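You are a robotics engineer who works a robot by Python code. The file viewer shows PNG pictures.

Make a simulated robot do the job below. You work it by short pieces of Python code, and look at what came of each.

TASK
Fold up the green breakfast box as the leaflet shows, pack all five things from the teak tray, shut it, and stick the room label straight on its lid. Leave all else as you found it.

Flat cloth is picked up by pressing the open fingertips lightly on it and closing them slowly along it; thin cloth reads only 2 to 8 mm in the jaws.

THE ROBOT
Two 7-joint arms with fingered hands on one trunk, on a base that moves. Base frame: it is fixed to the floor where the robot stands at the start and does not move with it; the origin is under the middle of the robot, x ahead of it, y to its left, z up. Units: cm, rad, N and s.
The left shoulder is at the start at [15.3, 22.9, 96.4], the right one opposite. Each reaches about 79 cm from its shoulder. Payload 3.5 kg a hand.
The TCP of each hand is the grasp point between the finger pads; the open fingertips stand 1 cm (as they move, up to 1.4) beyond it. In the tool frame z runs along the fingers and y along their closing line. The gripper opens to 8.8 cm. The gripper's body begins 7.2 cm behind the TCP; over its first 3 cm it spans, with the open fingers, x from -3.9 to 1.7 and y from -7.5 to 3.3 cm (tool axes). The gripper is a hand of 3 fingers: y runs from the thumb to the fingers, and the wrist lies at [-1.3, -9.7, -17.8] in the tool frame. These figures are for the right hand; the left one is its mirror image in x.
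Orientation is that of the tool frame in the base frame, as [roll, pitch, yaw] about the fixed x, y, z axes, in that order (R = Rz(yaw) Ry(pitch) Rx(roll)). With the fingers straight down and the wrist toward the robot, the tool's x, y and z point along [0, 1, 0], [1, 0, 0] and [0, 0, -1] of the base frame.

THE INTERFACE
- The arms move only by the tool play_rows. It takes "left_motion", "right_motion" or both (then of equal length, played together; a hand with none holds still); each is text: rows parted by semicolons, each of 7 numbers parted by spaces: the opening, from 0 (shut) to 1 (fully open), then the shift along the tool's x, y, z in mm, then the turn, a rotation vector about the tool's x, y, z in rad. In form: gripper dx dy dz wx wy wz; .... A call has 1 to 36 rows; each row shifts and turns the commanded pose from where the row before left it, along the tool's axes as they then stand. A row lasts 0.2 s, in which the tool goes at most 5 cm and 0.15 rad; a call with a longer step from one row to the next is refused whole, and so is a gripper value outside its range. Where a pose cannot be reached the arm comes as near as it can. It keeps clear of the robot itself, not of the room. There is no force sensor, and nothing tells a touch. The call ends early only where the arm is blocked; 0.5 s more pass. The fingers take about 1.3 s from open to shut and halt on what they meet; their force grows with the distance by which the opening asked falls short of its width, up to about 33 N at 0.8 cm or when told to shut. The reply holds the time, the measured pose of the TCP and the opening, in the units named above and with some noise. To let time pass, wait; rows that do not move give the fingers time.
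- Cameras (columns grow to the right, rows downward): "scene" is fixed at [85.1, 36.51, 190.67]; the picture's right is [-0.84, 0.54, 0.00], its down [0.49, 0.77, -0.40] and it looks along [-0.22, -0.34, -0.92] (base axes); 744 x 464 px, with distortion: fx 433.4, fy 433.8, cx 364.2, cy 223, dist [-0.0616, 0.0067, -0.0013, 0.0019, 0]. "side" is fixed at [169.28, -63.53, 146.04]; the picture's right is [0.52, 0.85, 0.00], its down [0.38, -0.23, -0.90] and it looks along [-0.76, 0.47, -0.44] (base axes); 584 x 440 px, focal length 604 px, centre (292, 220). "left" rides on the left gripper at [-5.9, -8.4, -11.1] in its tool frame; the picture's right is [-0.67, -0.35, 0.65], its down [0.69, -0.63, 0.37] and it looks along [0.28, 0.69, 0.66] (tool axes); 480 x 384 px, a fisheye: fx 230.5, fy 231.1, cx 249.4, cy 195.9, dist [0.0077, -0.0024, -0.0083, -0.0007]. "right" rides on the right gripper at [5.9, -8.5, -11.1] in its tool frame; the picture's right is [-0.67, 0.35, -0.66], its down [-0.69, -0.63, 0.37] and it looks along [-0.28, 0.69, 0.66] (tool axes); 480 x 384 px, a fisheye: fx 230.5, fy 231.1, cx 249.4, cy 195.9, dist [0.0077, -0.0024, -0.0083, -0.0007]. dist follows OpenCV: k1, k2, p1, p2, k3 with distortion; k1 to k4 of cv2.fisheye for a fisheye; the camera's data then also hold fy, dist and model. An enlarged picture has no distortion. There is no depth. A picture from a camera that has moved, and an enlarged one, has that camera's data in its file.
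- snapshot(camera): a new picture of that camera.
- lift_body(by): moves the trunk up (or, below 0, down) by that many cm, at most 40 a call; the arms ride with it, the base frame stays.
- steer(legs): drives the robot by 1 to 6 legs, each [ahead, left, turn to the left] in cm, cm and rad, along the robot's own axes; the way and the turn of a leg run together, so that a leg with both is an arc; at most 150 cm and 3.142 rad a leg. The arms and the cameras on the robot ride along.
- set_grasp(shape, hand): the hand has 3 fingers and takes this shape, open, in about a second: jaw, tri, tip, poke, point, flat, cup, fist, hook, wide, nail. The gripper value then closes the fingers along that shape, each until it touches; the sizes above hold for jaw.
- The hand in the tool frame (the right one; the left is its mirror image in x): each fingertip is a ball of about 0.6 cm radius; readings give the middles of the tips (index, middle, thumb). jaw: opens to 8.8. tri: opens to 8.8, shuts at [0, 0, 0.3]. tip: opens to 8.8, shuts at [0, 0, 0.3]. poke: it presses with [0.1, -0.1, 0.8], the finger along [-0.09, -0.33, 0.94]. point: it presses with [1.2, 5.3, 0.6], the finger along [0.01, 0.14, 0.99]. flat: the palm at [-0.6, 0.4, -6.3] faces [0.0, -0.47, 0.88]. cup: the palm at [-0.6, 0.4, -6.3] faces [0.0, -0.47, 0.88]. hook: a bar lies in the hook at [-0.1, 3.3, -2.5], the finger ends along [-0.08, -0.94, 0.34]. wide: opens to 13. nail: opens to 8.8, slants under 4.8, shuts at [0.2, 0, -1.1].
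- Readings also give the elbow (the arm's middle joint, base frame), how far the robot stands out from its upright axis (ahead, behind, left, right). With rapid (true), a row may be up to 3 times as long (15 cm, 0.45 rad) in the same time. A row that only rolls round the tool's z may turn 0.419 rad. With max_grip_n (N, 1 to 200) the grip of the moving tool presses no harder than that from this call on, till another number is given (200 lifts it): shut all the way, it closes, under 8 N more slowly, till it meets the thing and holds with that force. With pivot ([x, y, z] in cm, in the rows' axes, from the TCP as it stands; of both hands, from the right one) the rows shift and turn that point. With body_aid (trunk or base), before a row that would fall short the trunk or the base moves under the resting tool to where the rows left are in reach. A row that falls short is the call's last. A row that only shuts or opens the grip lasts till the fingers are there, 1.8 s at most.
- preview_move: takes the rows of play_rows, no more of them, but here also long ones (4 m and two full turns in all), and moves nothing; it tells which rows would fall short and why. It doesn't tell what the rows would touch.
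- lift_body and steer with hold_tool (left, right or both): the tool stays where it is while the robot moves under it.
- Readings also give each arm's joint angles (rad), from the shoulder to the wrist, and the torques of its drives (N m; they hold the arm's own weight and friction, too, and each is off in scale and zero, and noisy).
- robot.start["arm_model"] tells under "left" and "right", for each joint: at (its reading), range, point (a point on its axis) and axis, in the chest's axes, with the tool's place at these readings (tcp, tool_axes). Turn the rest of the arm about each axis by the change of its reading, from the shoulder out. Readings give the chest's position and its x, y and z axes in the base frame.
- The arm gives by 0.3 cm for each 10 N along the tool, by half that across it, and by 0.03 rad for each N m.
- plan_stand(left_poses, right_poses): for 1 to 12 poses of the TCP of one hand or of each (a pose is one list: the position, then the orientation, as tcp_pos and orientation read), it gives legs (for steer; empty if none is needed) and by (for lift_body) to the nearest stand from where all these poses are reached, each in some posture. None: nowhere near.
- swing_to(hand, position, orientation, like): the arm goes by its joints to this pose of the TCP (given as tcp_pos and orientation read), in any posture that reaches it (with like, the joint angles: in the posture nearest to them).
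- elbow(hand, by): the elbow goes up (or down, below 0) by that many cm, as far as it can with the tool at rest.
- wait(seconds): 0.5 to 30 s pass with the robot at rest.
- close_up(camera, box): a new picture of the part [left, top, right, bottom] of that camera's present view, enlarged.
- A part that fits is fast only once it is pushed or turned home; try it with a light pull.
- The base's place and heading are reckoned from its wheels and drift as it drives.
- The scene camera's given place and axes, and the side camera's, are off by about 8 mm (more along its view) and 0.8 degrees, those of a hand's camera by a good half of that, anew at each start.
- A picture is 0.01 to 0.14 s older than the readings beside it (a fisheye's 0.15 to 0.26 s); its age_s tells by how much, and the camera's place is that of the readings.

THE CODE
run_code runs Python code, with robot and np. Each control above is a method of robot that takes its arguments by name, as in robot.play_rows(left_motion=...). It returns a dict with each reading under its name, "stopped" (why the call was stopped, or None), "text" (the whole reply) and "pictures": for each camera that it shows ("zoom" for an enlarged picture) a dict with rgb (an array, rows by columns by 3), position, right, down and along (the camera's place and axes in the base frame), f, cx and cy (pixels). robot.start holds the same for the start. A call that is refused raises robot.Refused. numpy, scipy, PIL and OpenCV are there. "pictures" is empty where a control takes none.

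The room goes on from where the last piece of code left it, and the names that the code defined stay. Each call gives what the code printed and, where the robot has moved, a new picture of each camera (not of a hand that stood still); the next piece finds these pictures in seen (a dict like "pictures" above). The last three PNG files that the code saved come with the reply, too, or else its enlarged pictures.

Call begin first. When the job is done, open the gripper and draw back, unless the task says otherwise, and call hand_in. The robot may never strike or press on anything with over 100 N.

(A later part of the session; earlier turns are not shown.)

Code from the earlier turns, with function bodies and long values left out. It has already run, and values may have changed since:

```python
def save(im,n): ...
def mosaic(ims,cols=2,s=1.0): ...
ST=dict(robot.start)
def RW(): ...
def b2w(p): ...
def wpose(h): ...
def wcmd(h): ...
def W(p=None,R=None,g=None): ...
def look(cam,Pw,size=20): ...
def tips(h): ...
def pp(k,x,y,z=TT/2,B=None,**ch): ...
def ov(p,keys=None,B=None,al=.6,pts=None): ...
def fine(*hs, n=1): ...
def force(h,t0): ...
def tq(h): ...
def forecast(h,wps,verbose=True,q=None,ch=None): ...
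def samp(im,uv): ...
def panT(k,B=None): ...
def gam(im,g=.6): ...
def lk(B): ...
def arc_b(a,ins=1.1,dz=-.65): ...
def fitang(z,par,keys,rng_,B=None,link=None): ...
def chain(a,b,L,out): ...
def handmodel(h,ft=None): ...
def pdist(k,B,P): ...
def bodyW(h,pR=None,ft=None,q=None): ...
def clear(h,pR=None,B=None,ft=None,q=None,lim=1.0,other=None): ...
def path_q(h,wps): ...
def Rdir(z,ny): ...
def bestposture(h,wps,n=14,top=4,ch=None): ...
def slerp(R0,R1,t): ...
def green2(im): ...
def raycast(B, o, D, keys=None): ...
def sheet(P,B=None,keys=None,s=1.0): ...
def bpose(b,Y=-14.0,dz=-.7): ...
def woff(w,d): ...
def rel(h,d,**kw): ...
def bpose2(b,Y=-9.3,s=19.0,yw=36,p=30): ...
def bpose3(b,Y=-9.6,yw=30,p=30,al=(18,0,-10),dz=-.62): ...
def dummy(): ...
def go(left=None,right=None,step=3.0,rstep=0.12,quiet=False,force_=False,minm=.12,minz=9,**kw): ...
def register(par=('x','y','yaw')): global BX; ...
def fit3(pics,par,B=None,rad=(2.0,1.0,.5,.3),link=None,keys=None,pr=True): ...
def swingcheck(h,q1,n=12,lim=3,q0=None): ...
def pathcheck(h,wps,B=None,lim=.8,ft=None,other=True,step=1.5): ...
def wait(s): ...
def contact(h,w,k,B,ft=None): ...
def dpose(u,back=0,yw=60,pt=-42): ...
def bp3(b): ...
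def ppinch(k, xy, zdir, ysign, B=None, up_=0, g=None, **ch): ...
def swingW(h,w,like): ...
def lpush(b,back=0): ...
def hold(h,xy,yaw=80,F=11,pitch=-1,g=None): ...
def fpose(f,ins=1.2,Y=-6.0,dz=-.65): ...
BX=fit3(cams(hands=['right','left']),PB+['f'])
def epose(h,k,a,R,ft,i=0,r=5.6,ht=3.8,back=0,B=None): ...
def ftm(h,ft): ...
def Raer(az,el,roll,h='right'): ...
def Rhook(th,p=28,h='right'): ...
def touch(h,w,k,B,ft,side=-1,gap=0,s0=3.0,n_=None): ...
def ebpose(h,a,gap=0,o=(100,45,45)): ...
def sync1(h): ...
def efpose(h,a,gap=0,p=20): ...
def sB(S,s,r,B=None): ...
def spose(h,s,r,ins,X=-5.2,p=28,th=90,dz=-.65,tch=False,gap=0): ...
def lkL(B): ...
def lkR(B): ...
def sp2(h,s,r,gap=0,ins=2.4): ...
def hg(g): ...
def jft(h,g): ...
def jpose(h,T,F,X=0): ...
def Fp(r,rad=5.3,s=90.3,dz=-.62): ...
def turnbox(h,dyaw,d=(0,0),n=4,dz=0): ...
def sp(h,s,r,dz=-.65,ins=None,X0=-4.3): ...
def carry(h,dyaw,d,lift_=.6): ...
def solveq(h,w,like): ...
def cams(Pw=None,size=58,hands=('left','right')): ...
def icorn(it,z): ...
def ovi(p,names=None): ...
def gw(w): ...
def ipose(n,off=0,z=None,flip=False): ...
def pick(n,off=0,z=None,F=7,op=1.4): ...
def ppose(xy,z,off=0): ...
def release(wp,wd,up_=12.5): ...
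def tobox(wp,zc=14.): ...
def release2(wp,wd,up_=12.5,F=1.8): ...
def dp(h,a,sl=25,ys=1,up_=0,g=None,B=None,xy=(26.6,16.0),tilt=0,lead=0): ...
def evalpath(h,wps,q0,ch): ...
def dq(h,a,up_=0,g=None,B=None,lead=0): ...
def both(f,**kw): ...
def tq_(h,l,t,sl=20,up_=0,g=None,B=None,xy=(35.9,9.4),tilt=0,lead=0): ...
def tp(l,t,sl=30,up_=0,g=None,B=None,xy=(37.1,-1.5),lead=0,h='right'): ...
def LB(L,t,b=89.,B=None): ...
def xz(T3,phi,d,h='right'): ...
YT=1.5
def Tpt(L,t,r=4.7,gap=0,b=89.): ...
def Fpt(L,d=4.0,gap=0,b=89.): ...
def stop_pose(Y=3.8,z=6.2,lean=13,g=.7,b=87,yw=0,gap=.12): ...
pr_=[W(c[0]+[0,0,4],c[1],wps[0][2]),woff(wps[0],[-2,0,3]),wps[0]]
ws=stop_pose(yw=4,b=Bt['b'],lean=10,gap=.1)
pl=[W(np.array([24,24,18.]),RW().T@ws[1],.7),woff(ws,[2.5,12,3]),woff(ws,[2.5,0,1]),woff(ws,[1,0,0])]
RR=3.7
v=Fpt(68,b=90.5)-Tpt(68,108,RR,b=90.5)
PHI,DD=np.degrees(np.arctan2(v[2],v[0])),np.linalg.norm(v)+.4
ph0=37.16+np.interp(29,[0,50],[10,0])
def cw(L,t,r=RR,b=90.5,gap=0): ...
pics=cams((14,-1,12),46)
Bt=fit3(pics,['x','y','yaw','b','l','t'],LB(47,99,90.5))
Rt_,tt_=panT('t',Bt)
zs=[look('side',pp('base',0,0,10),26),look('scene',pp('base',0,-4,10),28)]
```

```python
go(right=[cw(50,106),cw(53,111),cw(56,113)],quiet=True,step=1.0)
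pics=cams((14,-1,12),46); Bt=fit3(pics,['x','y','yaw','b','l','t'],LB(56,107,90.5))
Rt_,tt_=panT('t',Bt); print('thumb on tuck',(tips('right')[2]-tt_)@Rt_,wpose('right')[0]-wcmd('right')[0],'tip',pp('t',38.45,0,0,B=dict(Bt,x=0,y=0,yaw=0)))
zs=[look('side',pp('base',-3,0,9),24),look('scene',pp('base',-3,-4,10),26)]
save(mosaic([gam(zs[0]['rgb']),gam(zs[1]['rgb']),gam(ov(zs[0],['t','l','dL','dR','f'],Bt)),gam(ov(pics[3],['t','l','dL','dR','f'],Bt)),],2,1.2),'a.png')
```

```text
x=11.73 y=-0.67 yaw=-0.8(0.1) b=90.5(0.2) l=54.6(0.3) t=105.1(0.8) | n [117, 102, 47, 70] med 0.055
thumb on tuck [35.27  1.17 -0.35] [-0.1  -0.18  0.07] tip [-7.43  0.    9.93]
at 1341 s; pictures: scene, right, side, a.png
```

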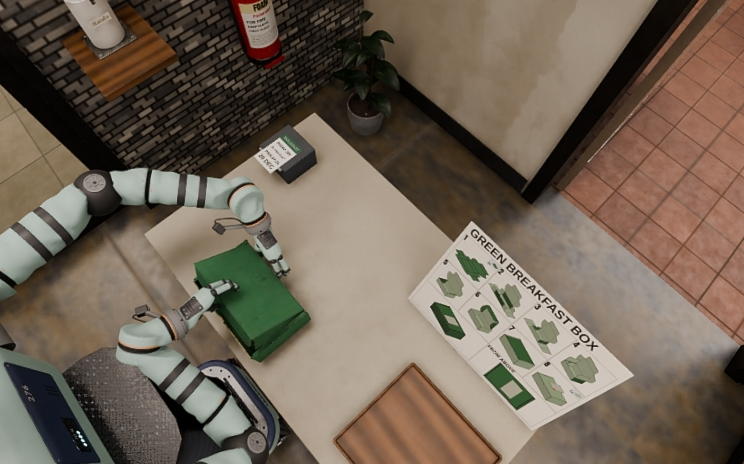

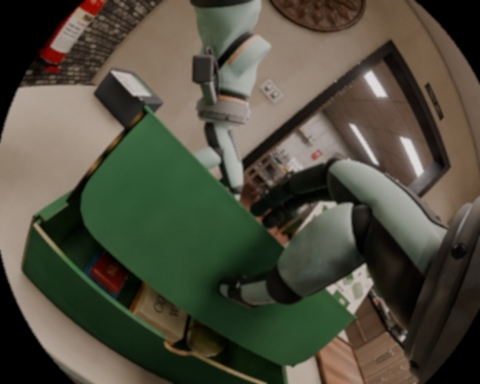

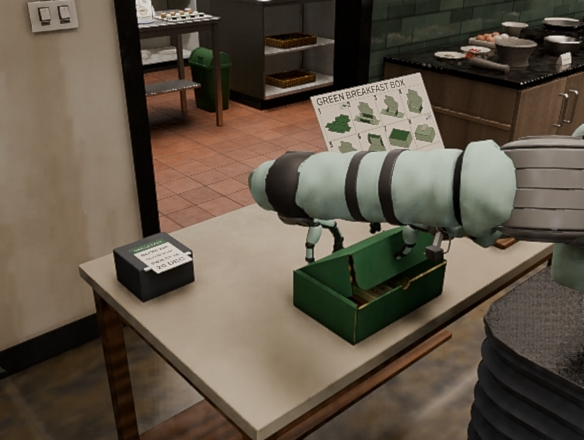

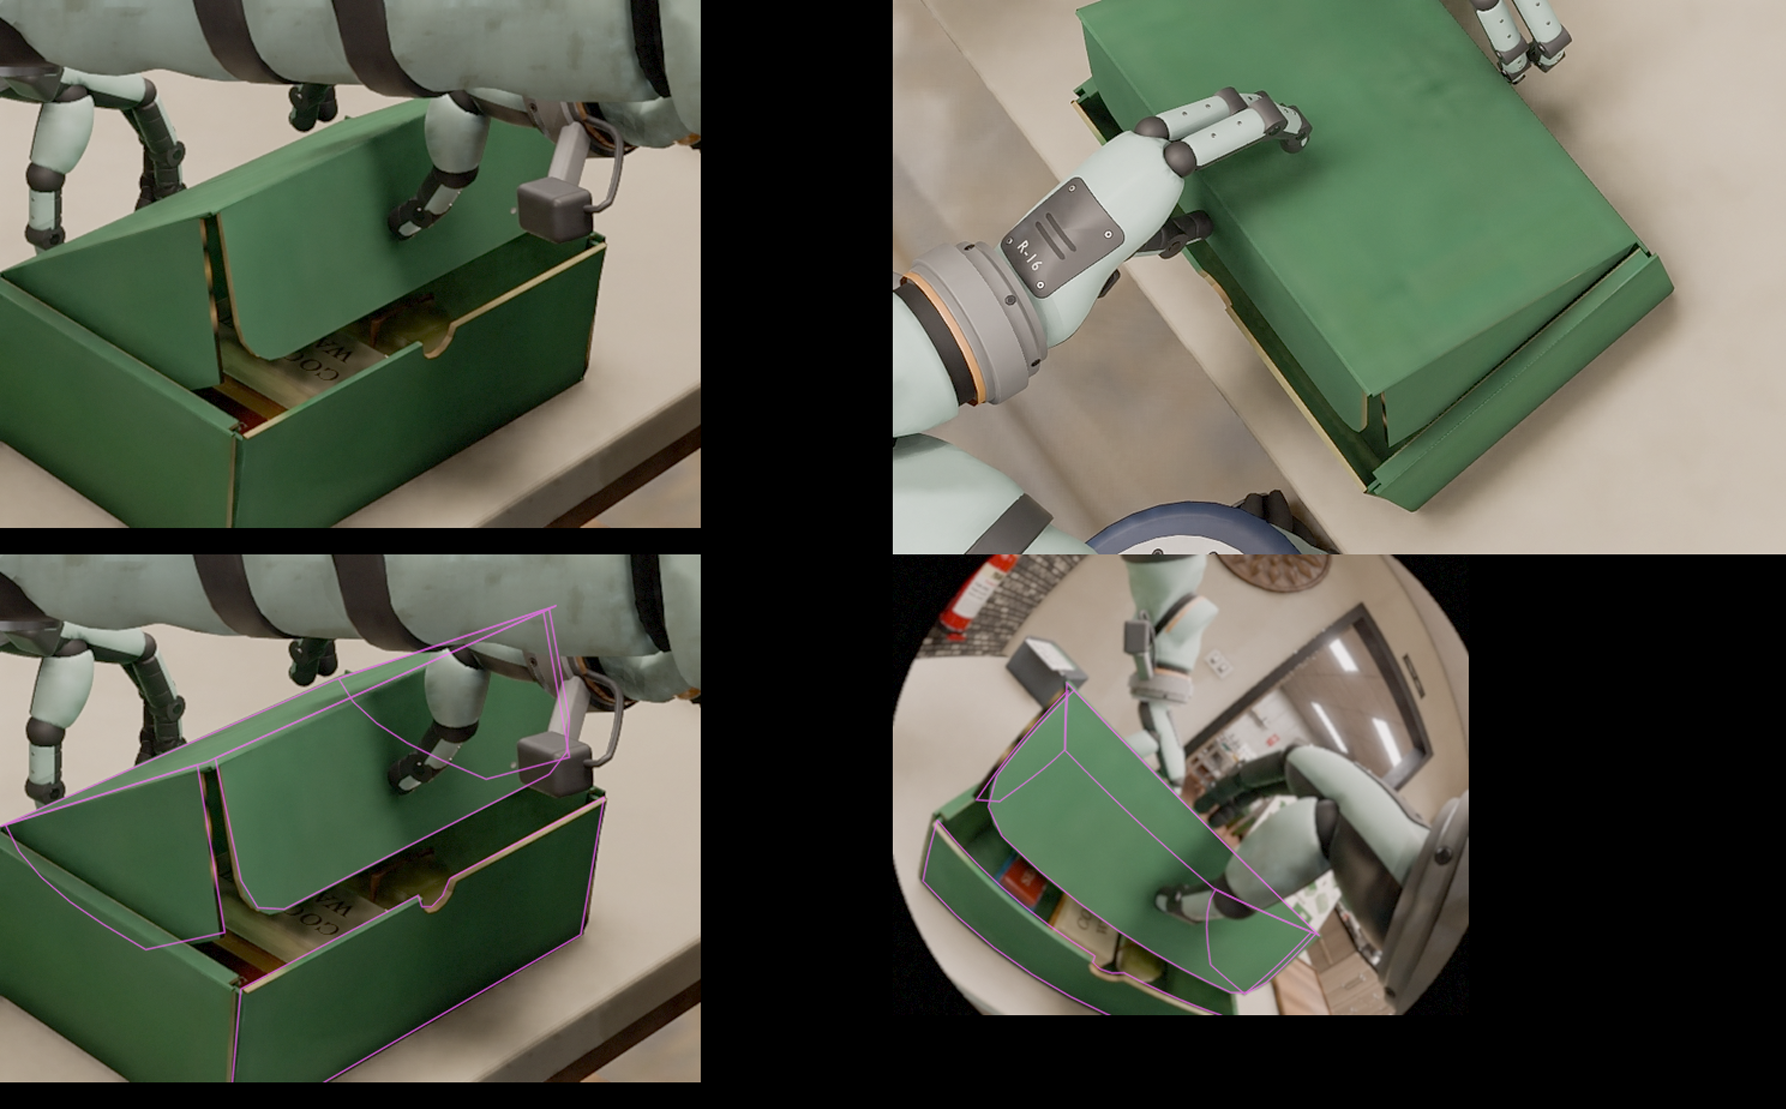

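```python
print(clear('right',cw(70,114),LB(69,106,90.5),None,None,.8))
go(right=[cw(59,114.5),cw(63,115),cw(67,114.5),cw(70,114)],quiet=True,step=1.0)
pics=cams((14,-1,12),46); Bt=fit3(pics,['x','y','yaw','b','l'],LB(68,106,90.5))
Rt_,tt_=panT('t',Bt); print('thumb on tuck',(tips('right')[2]-tt_)@Rt_,wpose('right')[0]-wcmd('right')[0],'tip',pp('t',38.45,0,0,B=dict(Bt,x=0,y=0,yaw=0)),tips('right'))
zs=[look('side',pp('base',-3,0,8),24),look('scene',pp('base',-3,-4,9),26)]
save(mosaic([gam(zs[0]['rgb']),gam(zs[1]['rgb']),gam(ov(zs[0],['t','l','dL','dR','f'],Bt)),gam(pics[3]['rgb']),],2,1.2),'a.png')
```

```text
{'idxtip-l': -0.0, 'midtip-l': 0.0, 'thb-t': 0.3, 'thbtip-t': -0.5}
x=11.82 y=-0.65 yaw=-0.8(0.1) b=90.3(0.2) l=67.8(0.2) | n [116, 85, 54, 71] med 0.057
thumb on tuck [35.39  1.33 -0.36] [-0.06 -0.15  0.09] tip [-7.36  0.    6.42] [[ 9.87  1.14 12.44]
 [ 9.73 -0.17 12.45]
 [ 4.44  0.79  9.51]]
at 1343 s; pictures: scene, right, left, side, a.png
```

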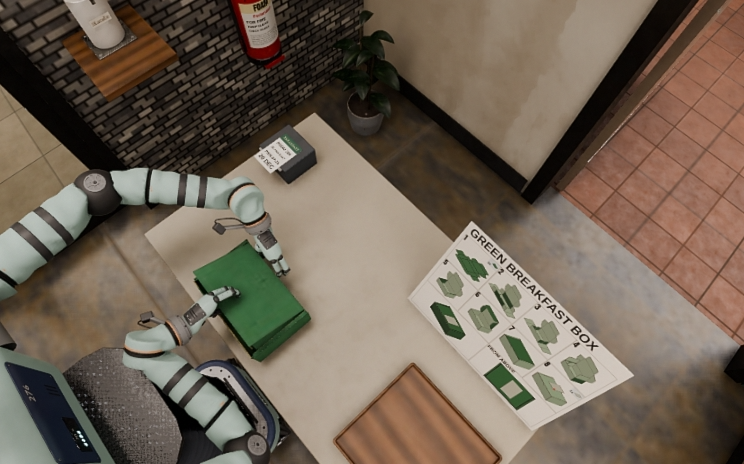

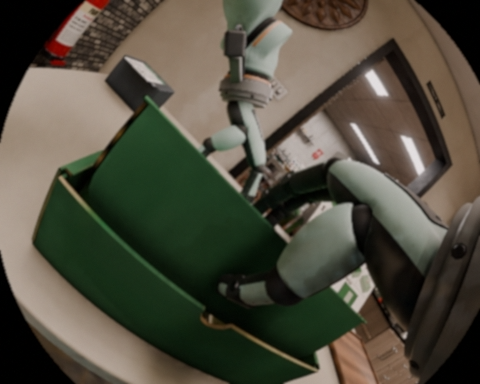

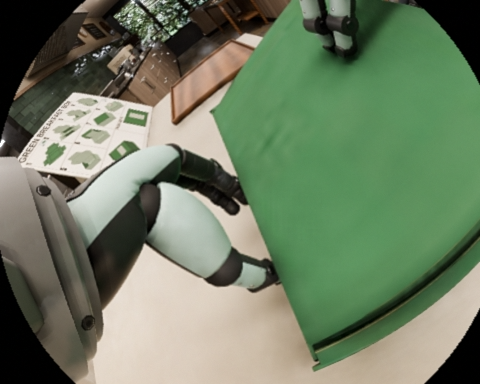

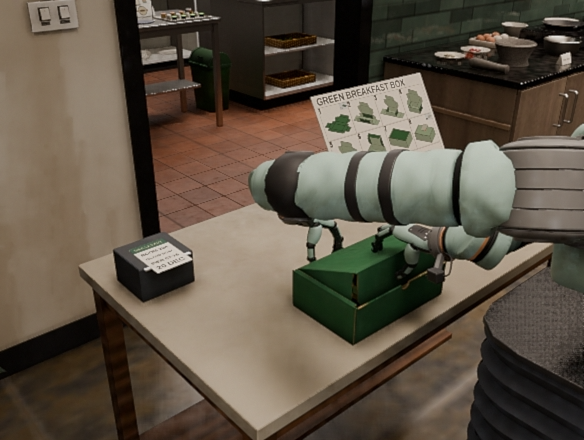

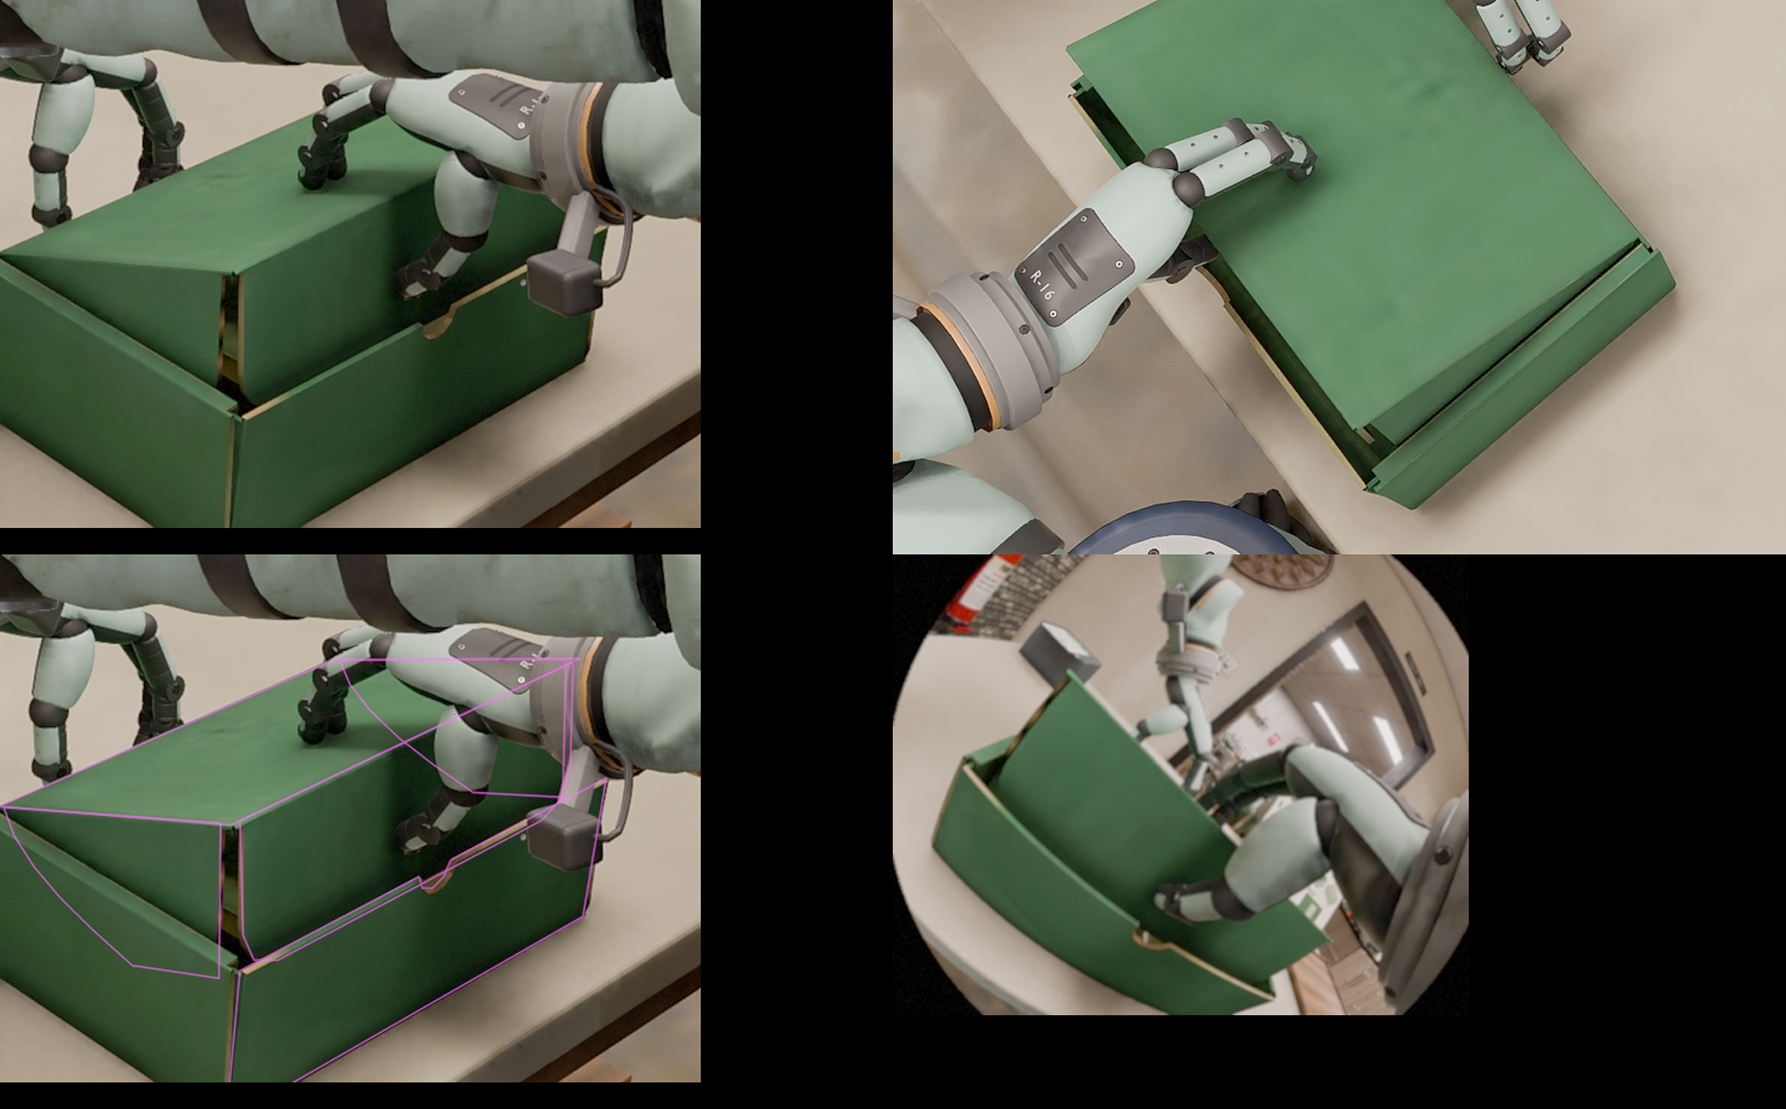

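```python
import inspect
print(BX); print(Bt)
print(tips('right'), tips('left'))
```

```text
{'base': 0.0, 'f': 88.0, 'b': 91.13455198783817, 'l': 30.441672058944963, 't': 90.19063422774198, 'ebL': 87, 'efL': 89, 'dL': 89.7072950373315, 'sL': 90.5, 'pL': 90.0, 'iL': 90.0, 'ebR': 87, 'efR': 88.5, 'dR': 85.83298252776126, 'sR': 90.5, 'pR': 90.0, 'iR': 90.0, 'x': 11.595964900349477, 'y': -0.6949891569516023, 'yaw': -0.7266104184269221, 'pit': 0}
{'base': 0.0, 'f': 88.0, 'b': 90.30036794649072, 'l': 67.82117772172428, 't': 106, 'ebL': 87, 'efL': 89, 'dL': 89.7072950373315, 'sL': 90.5, 'pL': 90.0, 'iL': 90.0, 'ebR': 87, 'efR': 88.5, 'dR': 85.83298252776126, 'sR': 90.5, 'pR': 90.0, 'iR': 90.0, 'x': 11.81671000814852, 'y': -0.6521510194082571, 'yaw': -0.8447288117884093, 'pit': 0}
[[ 9.87  1.14 12.44]
 [ 9.73 -0.17 12.45]
 [ 4.44  0.79  9.51]] [[20.44 -0.58  6.17]
 [21.66 -0.55  5.87]
 [20.53  6.25  6.13]]
at 1343 s; pictures: none, as the robot has not moved
```

```python
cs=cams((12,-0.6,8),45)
save(mosaic([gam(c['rgb']) if False else c['rgb'] for c in cs],2,1.0),'a.png')
print([c['rgb'].shape for c in cs]); print(wpose('right'),wcmd('right'),ST['right_gripper'] if 'right_gripper' in ST else [k for k in ST])
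print(YT,RR,PHI,DD)
```

```text
[(462, 744, 3), (440, 584, 3), (384, 480, 3), (384, 480, 3)]
(array([ 6.96,  0.71, 11.22]), array([[ 0.01,  0.87,  0.49],
       [ 1.  , -0.01, -0.01],
       [-0.  ,  0.49, -0.87]])) (array([ 7.02,  0.86, 11.13]), array([[ 0.01,  0.87,  0.49],
       [ 1.  , -0.01, -0.01],
       [ 0.  ,  0.49, -0.87]])) ['stopped', 'text', 'clock', 'left_tcp_pos', 'left_orientation', 'left_gripper_width', 'left_shape', 'left_fingertips', 'left_joint angles', 'left_joint torques', 'left_elbow', 'right_tcp_pos', 'right_orientation', 'right_gripper_width', 'right_shape', 'right_fingertips', 'right_joint angles', 'right_joint torques', 'right_elbow', 'trunk travel left (down, up)', 'robot x, y, heading', 'stands out', 'chest position', 'chest axes', 'pictures', 'arm_model', 'left hand out of reach, approached as far as the arm can', "left joints allow a turn about the tool's z of", "right joints allow a turn about the tool's z of", 'stopped in row 1 (right hand)']
1.5 3.7 29.559923906810027 6.096103970166822
at 1343 s; pictures: a.png
```

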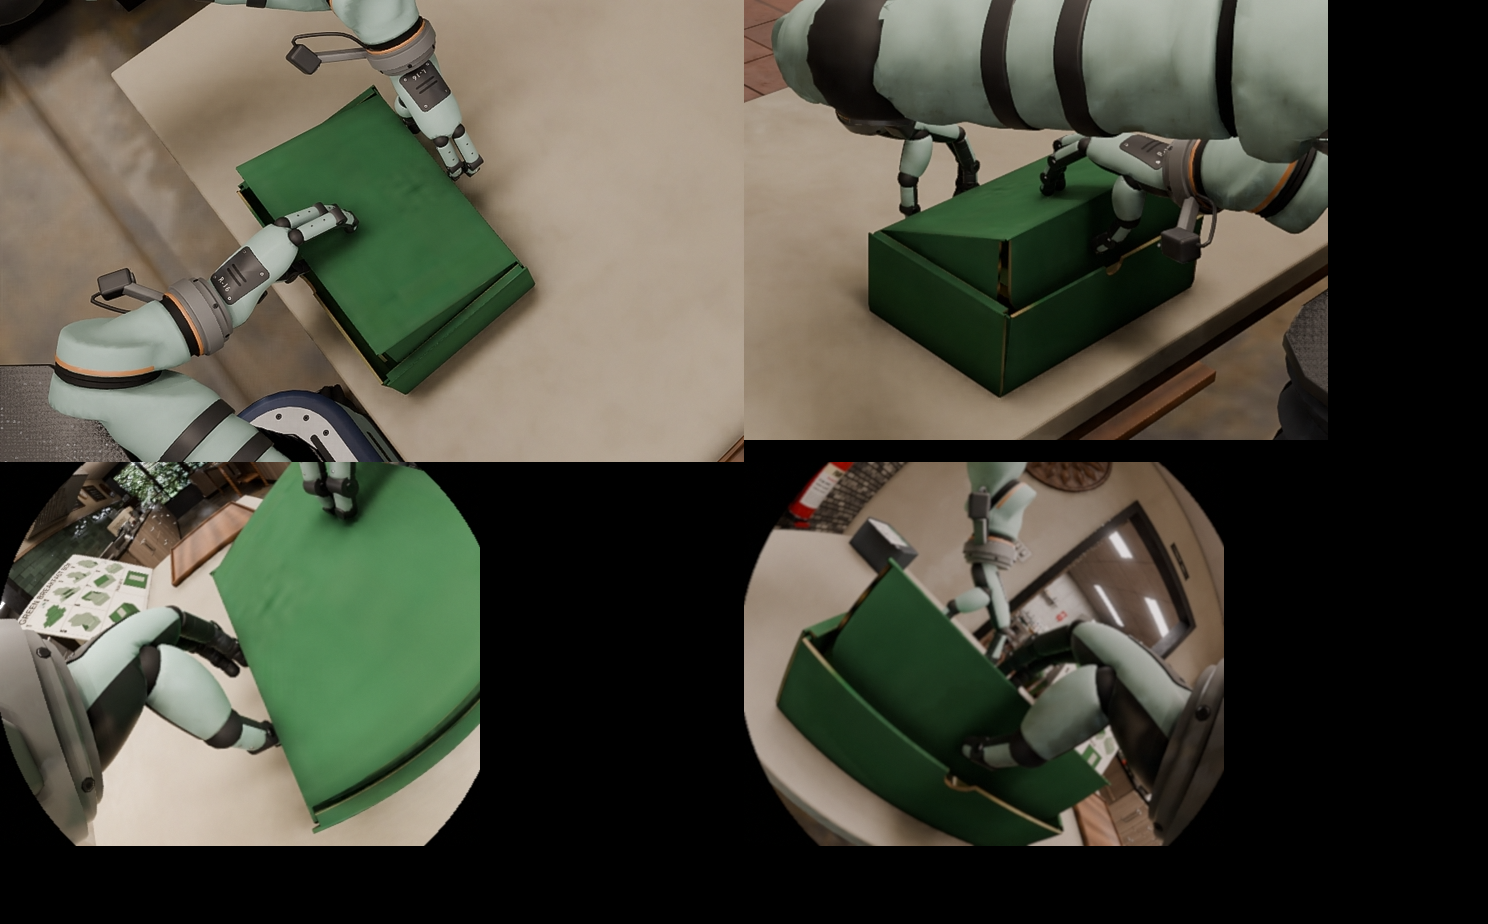

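```python
BX.update(x=11.75,y=-0.66,yaw=-0.8)
YT=1.4
tp=tips('right'); Fm=tp[:2].mean(0); print(Fm,tp[2])
for L in (66,67,68,69,70,75,80,85,90):
    print(L,[np.round(Fpt(L,d,0,90.5),2) for d in (4.6,4.8)], np.round(pp('t',31.18,YT,0,B=LB(L,90,90.5)),2))
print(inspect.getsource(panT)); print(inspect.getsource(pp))
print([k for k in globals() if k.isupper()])
```

```text
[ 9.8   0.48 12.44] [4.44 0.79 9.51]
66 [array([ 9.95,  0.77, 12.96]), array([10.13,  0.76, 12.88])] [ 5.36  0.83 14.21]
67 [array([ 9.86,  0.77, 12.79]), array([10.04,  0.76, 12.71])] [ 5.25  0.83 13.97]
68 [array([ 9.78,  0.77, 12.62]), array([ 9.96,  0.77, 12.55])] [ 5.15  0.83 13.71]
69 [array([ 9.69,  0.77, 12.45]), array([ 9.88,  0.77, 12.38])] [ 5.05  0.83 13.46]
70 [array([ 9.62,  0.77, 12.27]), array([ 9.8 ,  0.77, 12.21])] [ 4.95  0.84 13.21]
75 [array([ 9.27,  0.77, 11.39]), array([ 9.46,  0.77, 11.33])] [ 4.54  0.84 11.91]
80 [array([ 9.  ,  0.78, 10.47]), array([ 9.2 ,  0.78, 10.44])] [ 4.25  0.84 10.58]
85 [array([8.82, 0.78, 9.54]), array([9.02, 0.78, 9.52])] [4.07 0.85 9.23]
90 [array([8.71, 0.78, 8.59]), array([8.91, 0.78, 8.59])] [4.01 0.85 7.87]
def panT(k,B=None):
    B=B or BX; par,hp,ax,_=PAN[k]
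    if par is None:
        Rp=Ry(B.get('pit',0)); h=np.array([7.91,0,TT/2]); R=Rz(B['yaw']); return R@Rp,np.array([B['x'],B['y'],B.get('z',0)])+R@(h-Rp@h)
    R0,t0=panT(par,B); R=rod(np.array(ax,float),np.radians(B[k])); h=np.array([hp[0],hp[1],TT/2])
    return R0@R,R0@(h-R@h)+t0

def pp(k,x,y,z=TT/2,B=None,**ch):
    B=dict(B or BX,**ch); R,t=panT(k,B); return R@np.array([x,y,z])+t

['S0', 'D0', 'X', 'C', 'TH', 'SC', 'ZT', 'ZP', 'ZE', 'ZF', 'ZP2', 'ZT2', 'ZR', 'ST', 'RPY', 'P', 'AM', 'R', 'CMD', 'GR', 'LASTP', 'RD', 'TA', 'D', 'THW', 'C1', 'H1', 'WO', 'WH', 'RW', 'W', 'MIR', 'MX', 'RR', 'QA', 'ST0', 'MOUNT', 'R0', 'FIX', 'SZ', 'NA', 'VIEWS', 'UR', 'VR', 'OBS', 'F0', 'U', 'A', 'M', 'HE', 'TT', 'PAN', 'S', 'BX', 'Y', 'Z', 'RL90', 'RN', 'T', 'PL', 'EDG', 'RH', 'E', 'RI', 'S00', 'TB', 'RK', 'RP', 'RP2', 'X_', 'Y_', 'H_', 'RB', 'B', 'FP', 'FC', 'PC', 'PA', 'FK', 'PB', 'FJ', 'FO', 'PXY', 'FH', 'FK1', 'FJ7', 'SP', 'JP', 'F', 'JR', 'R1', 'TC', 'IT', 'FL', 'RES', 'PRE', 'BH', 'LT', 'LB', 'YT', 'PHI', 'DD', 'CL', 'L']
at 1343 s; pictures: none, as the robot has not moved
```

```python
def ftw(L,Tx,Tz,d=4.7,gap=0):
    Fp=Fpt(L,d,gap,90.5); T3=np.array([Tx,Fp[1]+(Fp[0]-Tx)*.014+.08,Tz]); v=Fp-T3
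    return xz(T3,np.degrees(np.arctan2(v[2],v[0])),np.hypot(v[0],v[2]))
PLAN=[(72,4.25,9.5),(75,3.9,9.45),(78,3.3,9.3),(82,2.3,8.9),(86,1.5,8.4),(90,1.0,7.9)]
ws_=[ftw(*a) for a in PLAN]
for w in ws_: print(np.round(b2w(w[0]),2),round(w[2],2))
forecast('right',ws_)
t0R=tq('right'); t0L=tq('left')
for w in ws_[:3]:
    go(right=w,step=.5,rstep=.05,quiet=True); print(np.round(tips('right'),2).tolist(),np.round(force('right',t0R),1))
cs=cams((12,-0.6,8),45)
save(mosaic([c['rgb'] for c in cs],2,1.0),'a.png')
```

```text
[ 6.86  0.89 10.89] 0.53
[ 6.6   0.89 10.61] 0.53
[ 6.24  0.9  10.26] 0.56
[5.66 0.91 9.7 ] 0.65
[5.21 0.91 9.07] 0.72
[4.93 0.92 8.45] 0.77
right {'margin': 0.49, 'joint': 2.0, 'row': 5.0, 'n': 6.0, 'elbowZ': 15.7, 'err': 0.0, 'sv': 10.9} end q [ 0.7   0.09 -1.07  1.9   0.73 -2.33  2.1 ] elbow [-10.01 -27.05  15.75]
[[9.66, 1.11, 11.89], [9.73, -0.28, 12.01], [4.25, 0.67, 9.42]] [ 1.3 -1.4  1.5]
[[9.38, 1.18, 11.26], [9.55, -0.21, 11.44], [3.75, 0.78, 9.49]] [ 2.9 -0.5  0.7]
[[9.28, 0.98, 10.82], [9.52, -0.4, 10.95], [3.26, 0.63, 9.39]] [ 4.8 -1.2 -0.5]
at 1346 s; pictures: scene, right, left, side, a.png
```

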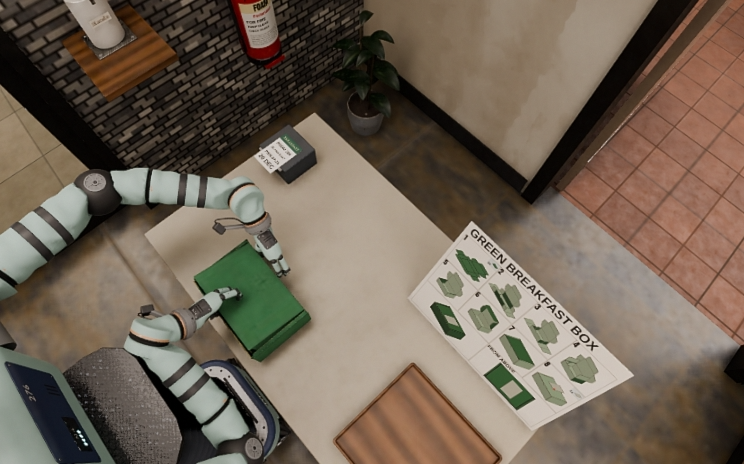

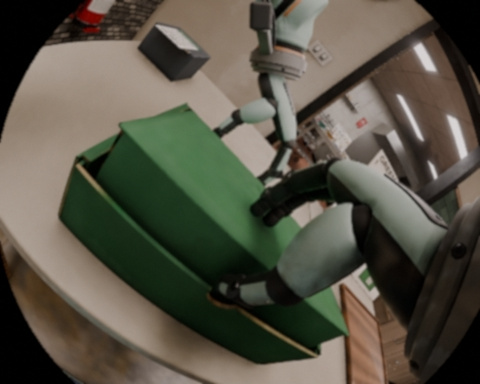

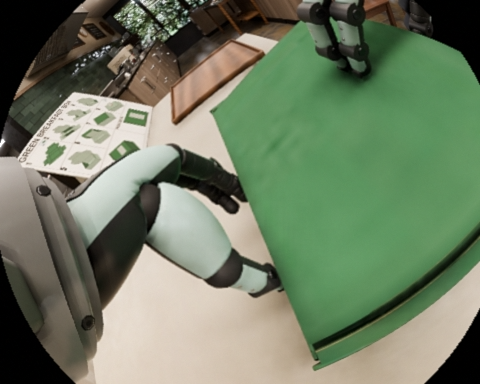

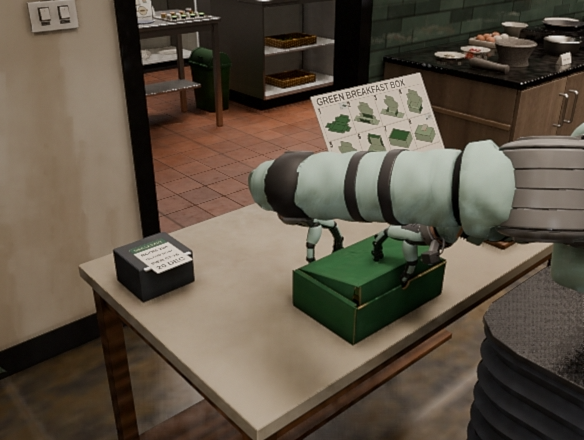

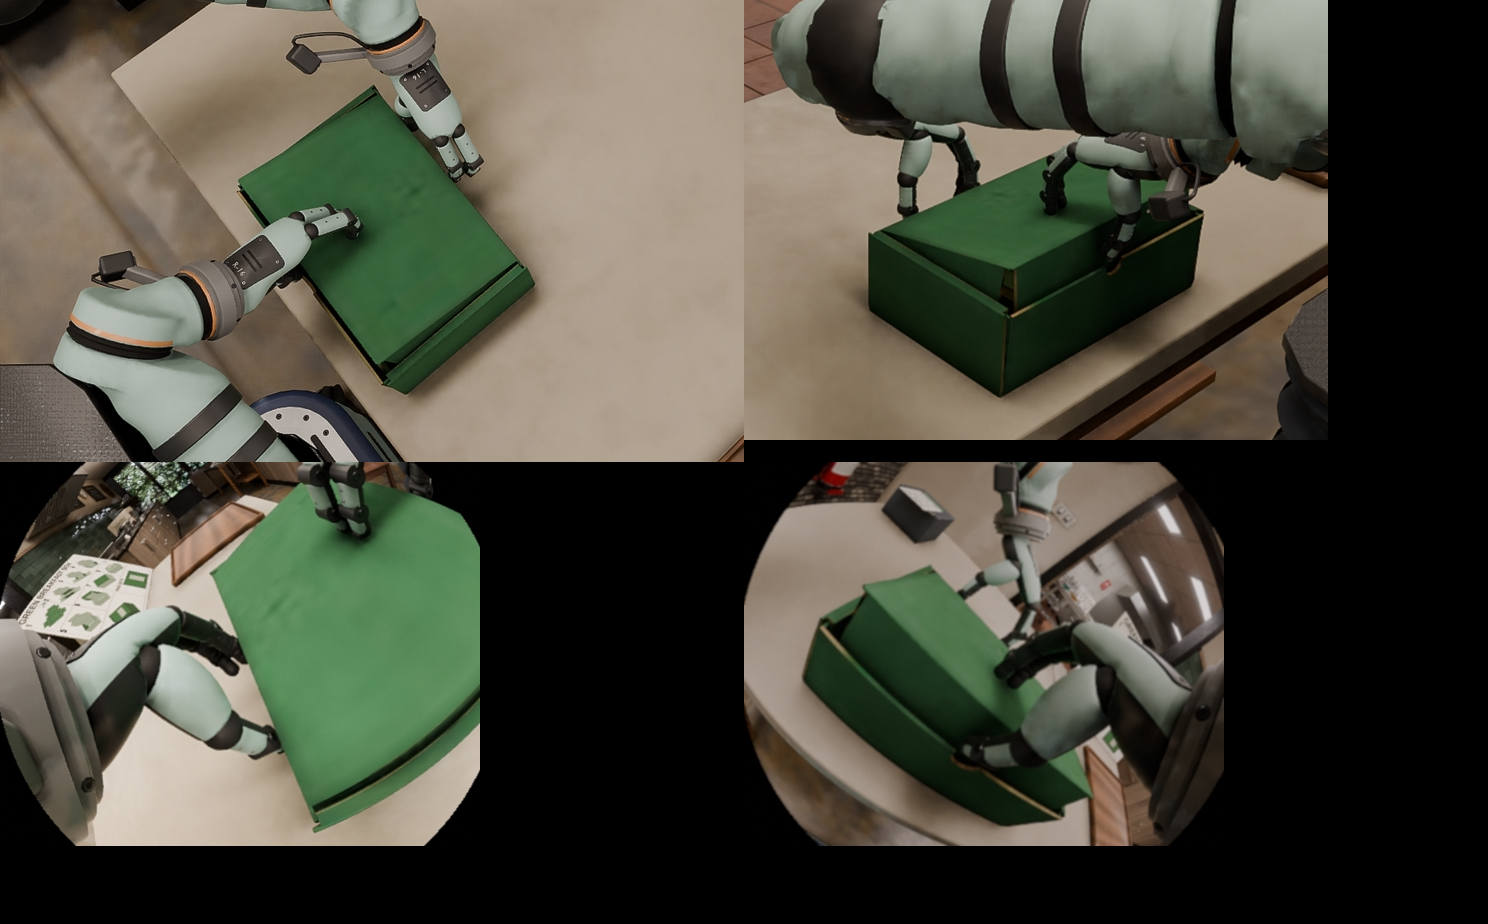

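```python
for a in [(80,2.8,9.1),(82,2.3,8.9),(84,1.9,8.65),(86,1.5,8.4)]:
    go(right=ftw(*a),step=.5,rstep=.05,quiet=True); f=force('right',t0R); print(a,np.round(tips('right'),2).tolist(),np.round(f,1),np.round(wcmd('right')[0]-wpose('right')[0],2))
    if f[2]>14: break
cs=cams((12,-0.6,8),32)
save(mosaic([c['rgb'] for c in cs],2,1.0),'a.png')
```

```text
(80, 2.8, 9.1) [[9.42, 1.15, 10.45], [9.61, -0.29, 10.52], [3.02, 0.7, 9.22]] [ 5.6 -0.6 -0.3] [-0.19  0.22 -0.14]
(82, 2.3, 8.9) [[8.94, 1.23, 10.0], [9.25, -0.25, 9.94], [2.27, 0.78, 8.92]] [ 5.  -0.6 -0.8] [ 0.09  0.19 -0.02]
(84, 1.9, 8.65) [[9.02, 1.16, 9.72], [9.27, -0.25, 9.77], [1.92, 0.65, 8.7]] [ 5.6 -0.8 -1.6] [ 0.02  0.21 -0.08]
(86, 1.5, 8.4) [[9.11, 1.18, 9.3], [9.2, -0.19, 9.36], [1.58, 0.86, 8.44]] [ 5.4 -0.2 -2.7] [-0.09  0.14 -0.09]
at 1348 s; pictures: scene, right, side, a.png
```

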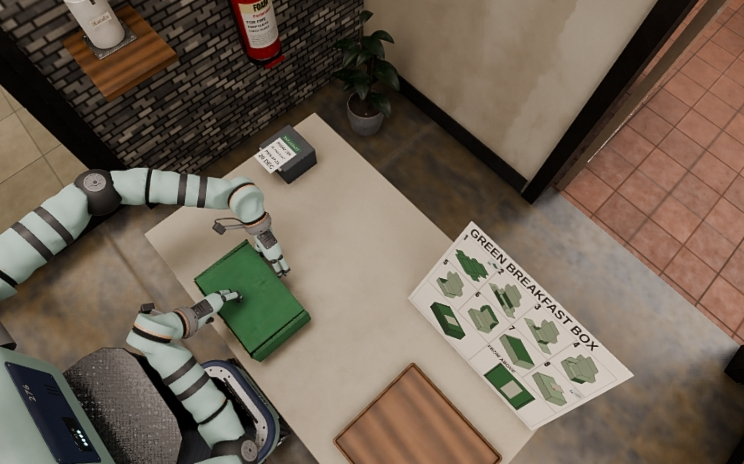

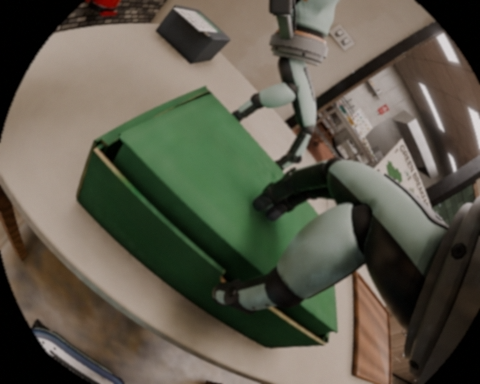

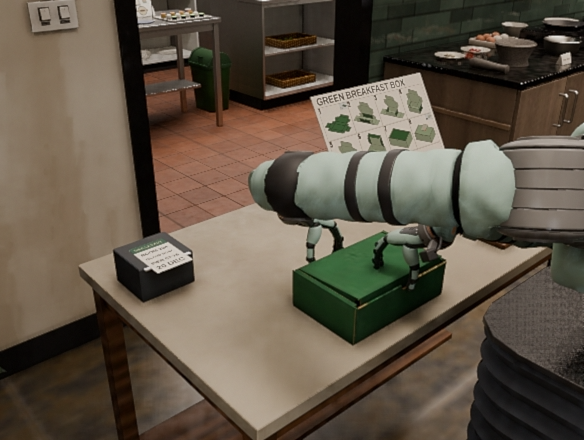

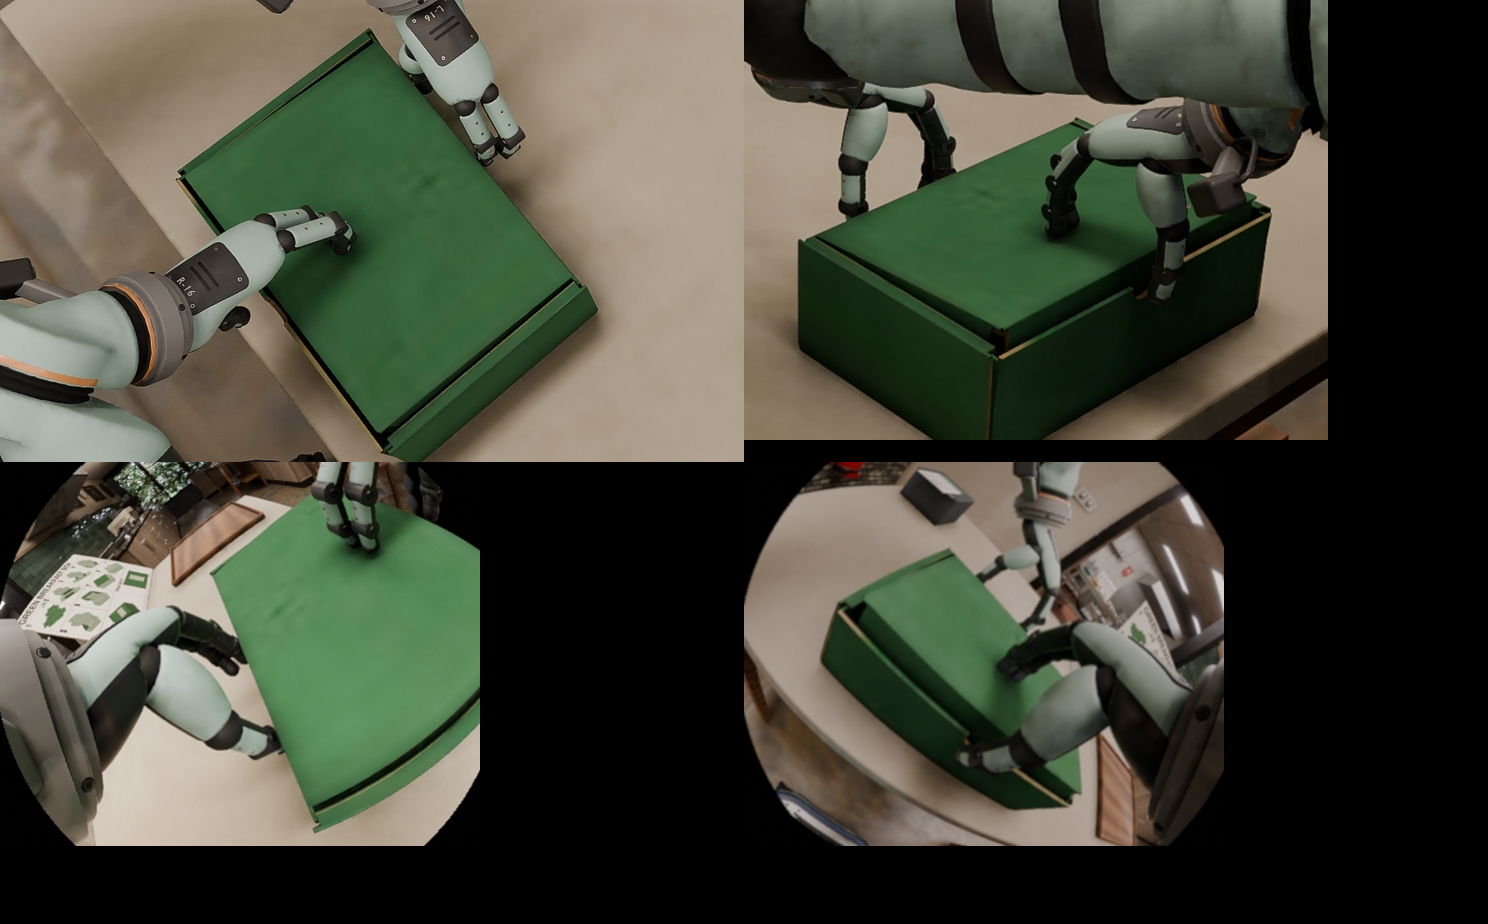

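```python
for a in [(87.5,1.3,8.2),(89,1.15,8.0),(90,1.05,7.85),(91,1.0,7.7)]:
    go(right=ftw(*a),step=.5,rstep=.05,quiet=True); f=force('right',t0R); print(a,np.round(tips('right'),2).tolist(),np.round(f,1),np.round(wcmd('right')[0]-wpose('right')[0],2))
    if f[2]>10: break
cs=cams((12,-0.6,8),32)
save(mosaic([c['rgb'] for c in cs],2,1.0),'a.png')
```

```text
(87.5, 1.3, 8.2) [[9.06, 1.1, 8.78], [9.27, -0.26, 8.86], [1.41, 0.71, 8.02]] [ 4.2 -0.5 -1.5] [-0.15  0.22  0.13]
(89, 1.15, 8.0) [[8.97, 1.44, 8.67], [9.15, -0.09, 8.62], [1.22, 0.96, 7.98]] [ 4.8  0.1 -1.5] [-0.04 -0.02 -0.03]
(90, 1.05, 7.85) [[9.04, 1.03, 8.49], [9.2, -0.48, 8.58], [1.19, 0.6, 7.91]] [ 4.  -0.7 -2.3] [-0.17  0.39 -0.05]
(91, 1.0, 7.7) [[8.9, 1.26, 8.29], [9.06, -0.25, 8.46], [1.06, 0.85, 7.71]] [ 5.  -0.8 -1.8] [-0.06  0.15 -0.02]
at 1350 s; pictures: scene, right, side, a.png
```

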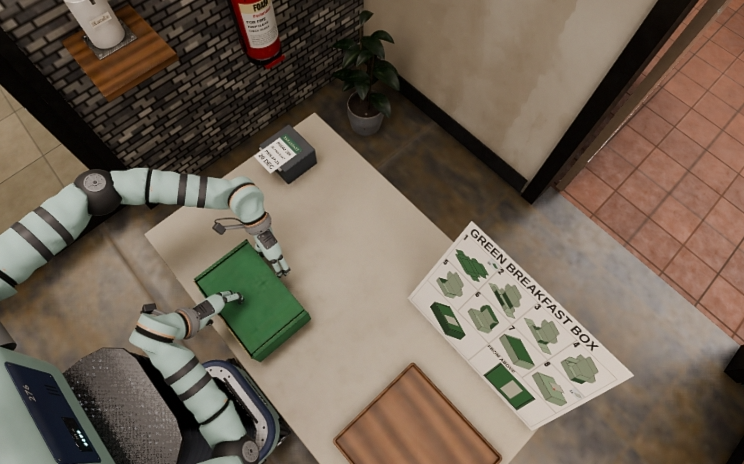

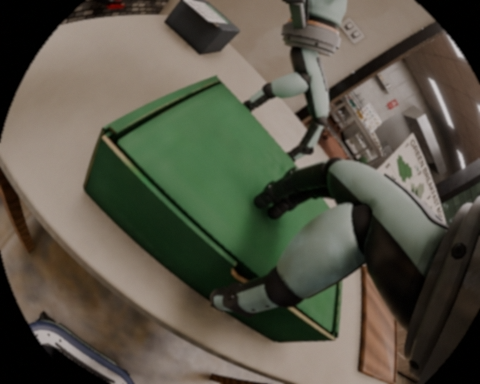

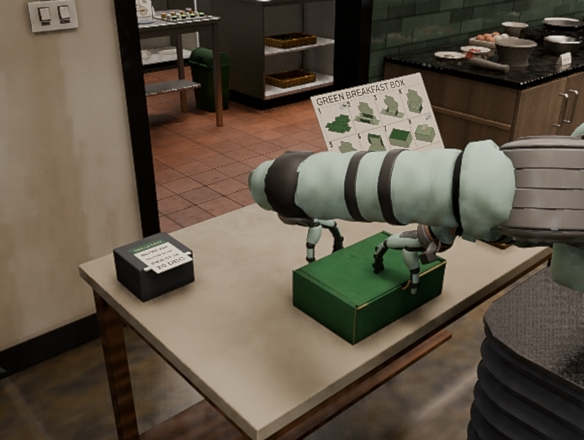

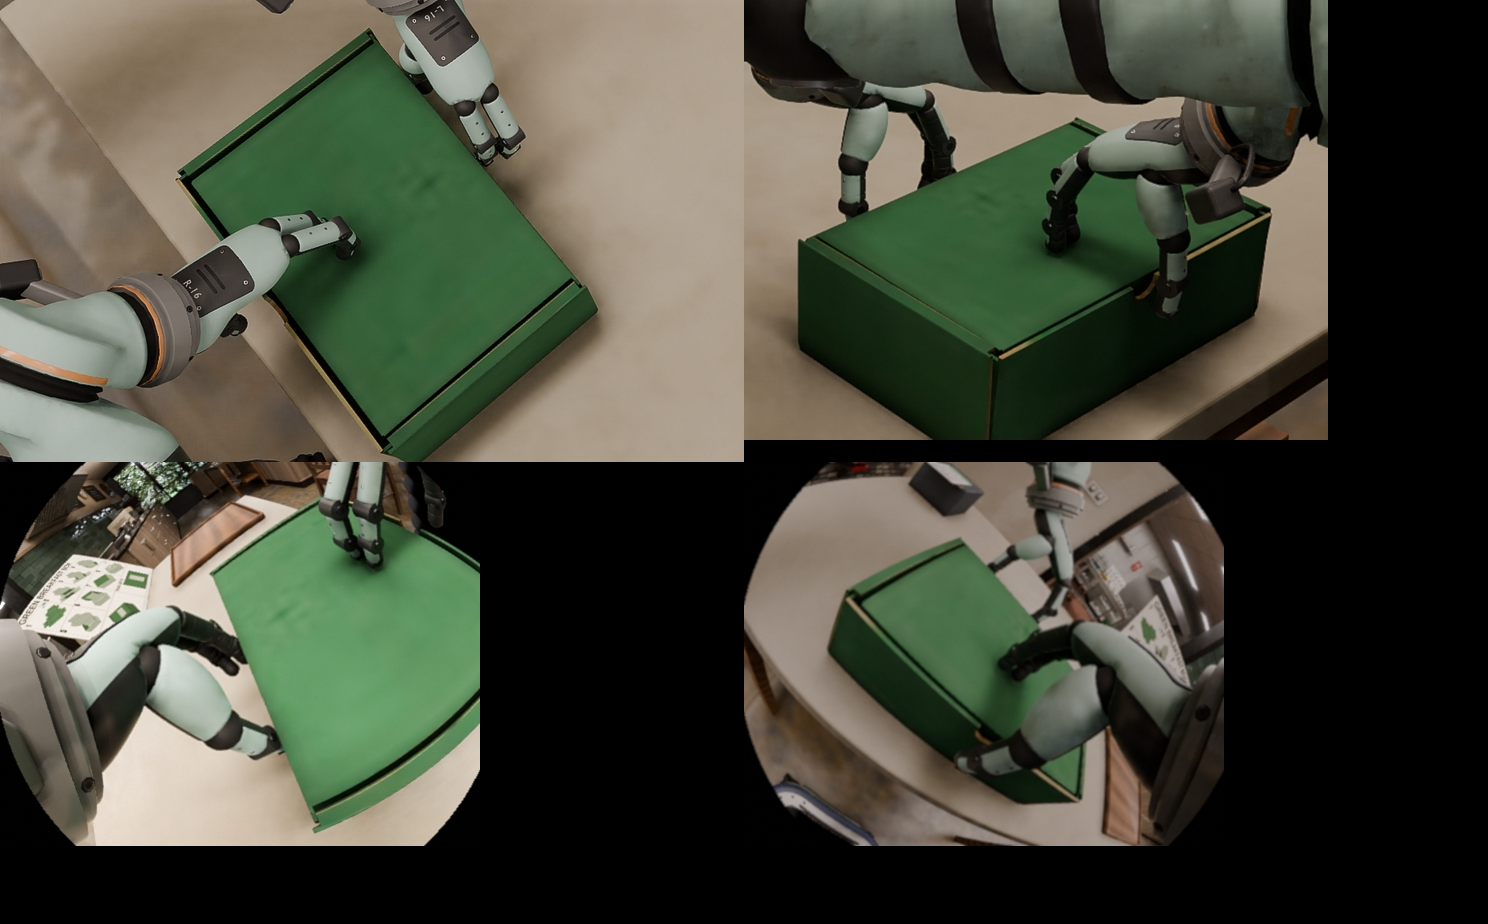

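```python
for a in [(92,1.0,7.55)]:
    go(right=ftw(*a),step=.5,rstep=.05,quiet=True); f=force('right',t0R); print(a,np.round(tips('right'),2).tolist(),np.round(f,1),np.round(wcmd('right')[0]-wpose('right')[0],2))
wait(30); print(np.round(tips('right'),2).tolist(),np.round(force('right',t0R),1))
wait(30); print(np.round(tips('right'),2).tolist(),np.round(force('right',t0R),1))
cs=cams((12,-0.6,8),32)
Bt2=fit3(cs,['x','y','yaw','l'],dict(Bt,l=91,t=90)) ; print(Bt2)
save(mosaic([c['rgb'] for c in cs],2,1.0),'a.png')
```

```text
(92, 1.0, 7.55) [[8.83, 1.15, 8.31], [8.99, -0.26, 8.4], [0.98, 0.76, 7.8]] [ 4.9 -1.9  1. ] [ 0.01  0.24 -0.24]
[[8.8, 1.16, 8.33], [8.87, -0.31, 8.33], [0.95, 0.76, 7.8]] [ 4.4 -1.5  1.1]
[[8.8, 1.13, 8.33], [8.87, -0.34, 8.33], [0.95, 0.73, 7.8]] [ 4.8 -1.7  0.8]
x=11.81 y=-0.56 yaw=-0.7(0.1) l=91.2(0.3) | n [86, 79, 50, 88] med 0.050
{'base': 0.0, 'f': 88.0, 'b': 90.30036794649072, 'l': 91.18660788752076, 't': 90, 'ebL': 87, 'efL': 89, 'dL': 89.7072950373315, 'sL': 90.5, 'pL': 90.0, 'iL': 90.0, 'ebR': 87, 'efR': 88.5, 'dR': 85.83298252776126, 'sR': 90.5, 'pR': 90.0, 'iR': 90.0, 'x': 11.807421111448184, 'y': -0.5620393917554356, 'yaw': -0.66311011793514, 'pit': 0}
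at 1411 s; pictures: scene, side, a.png
```

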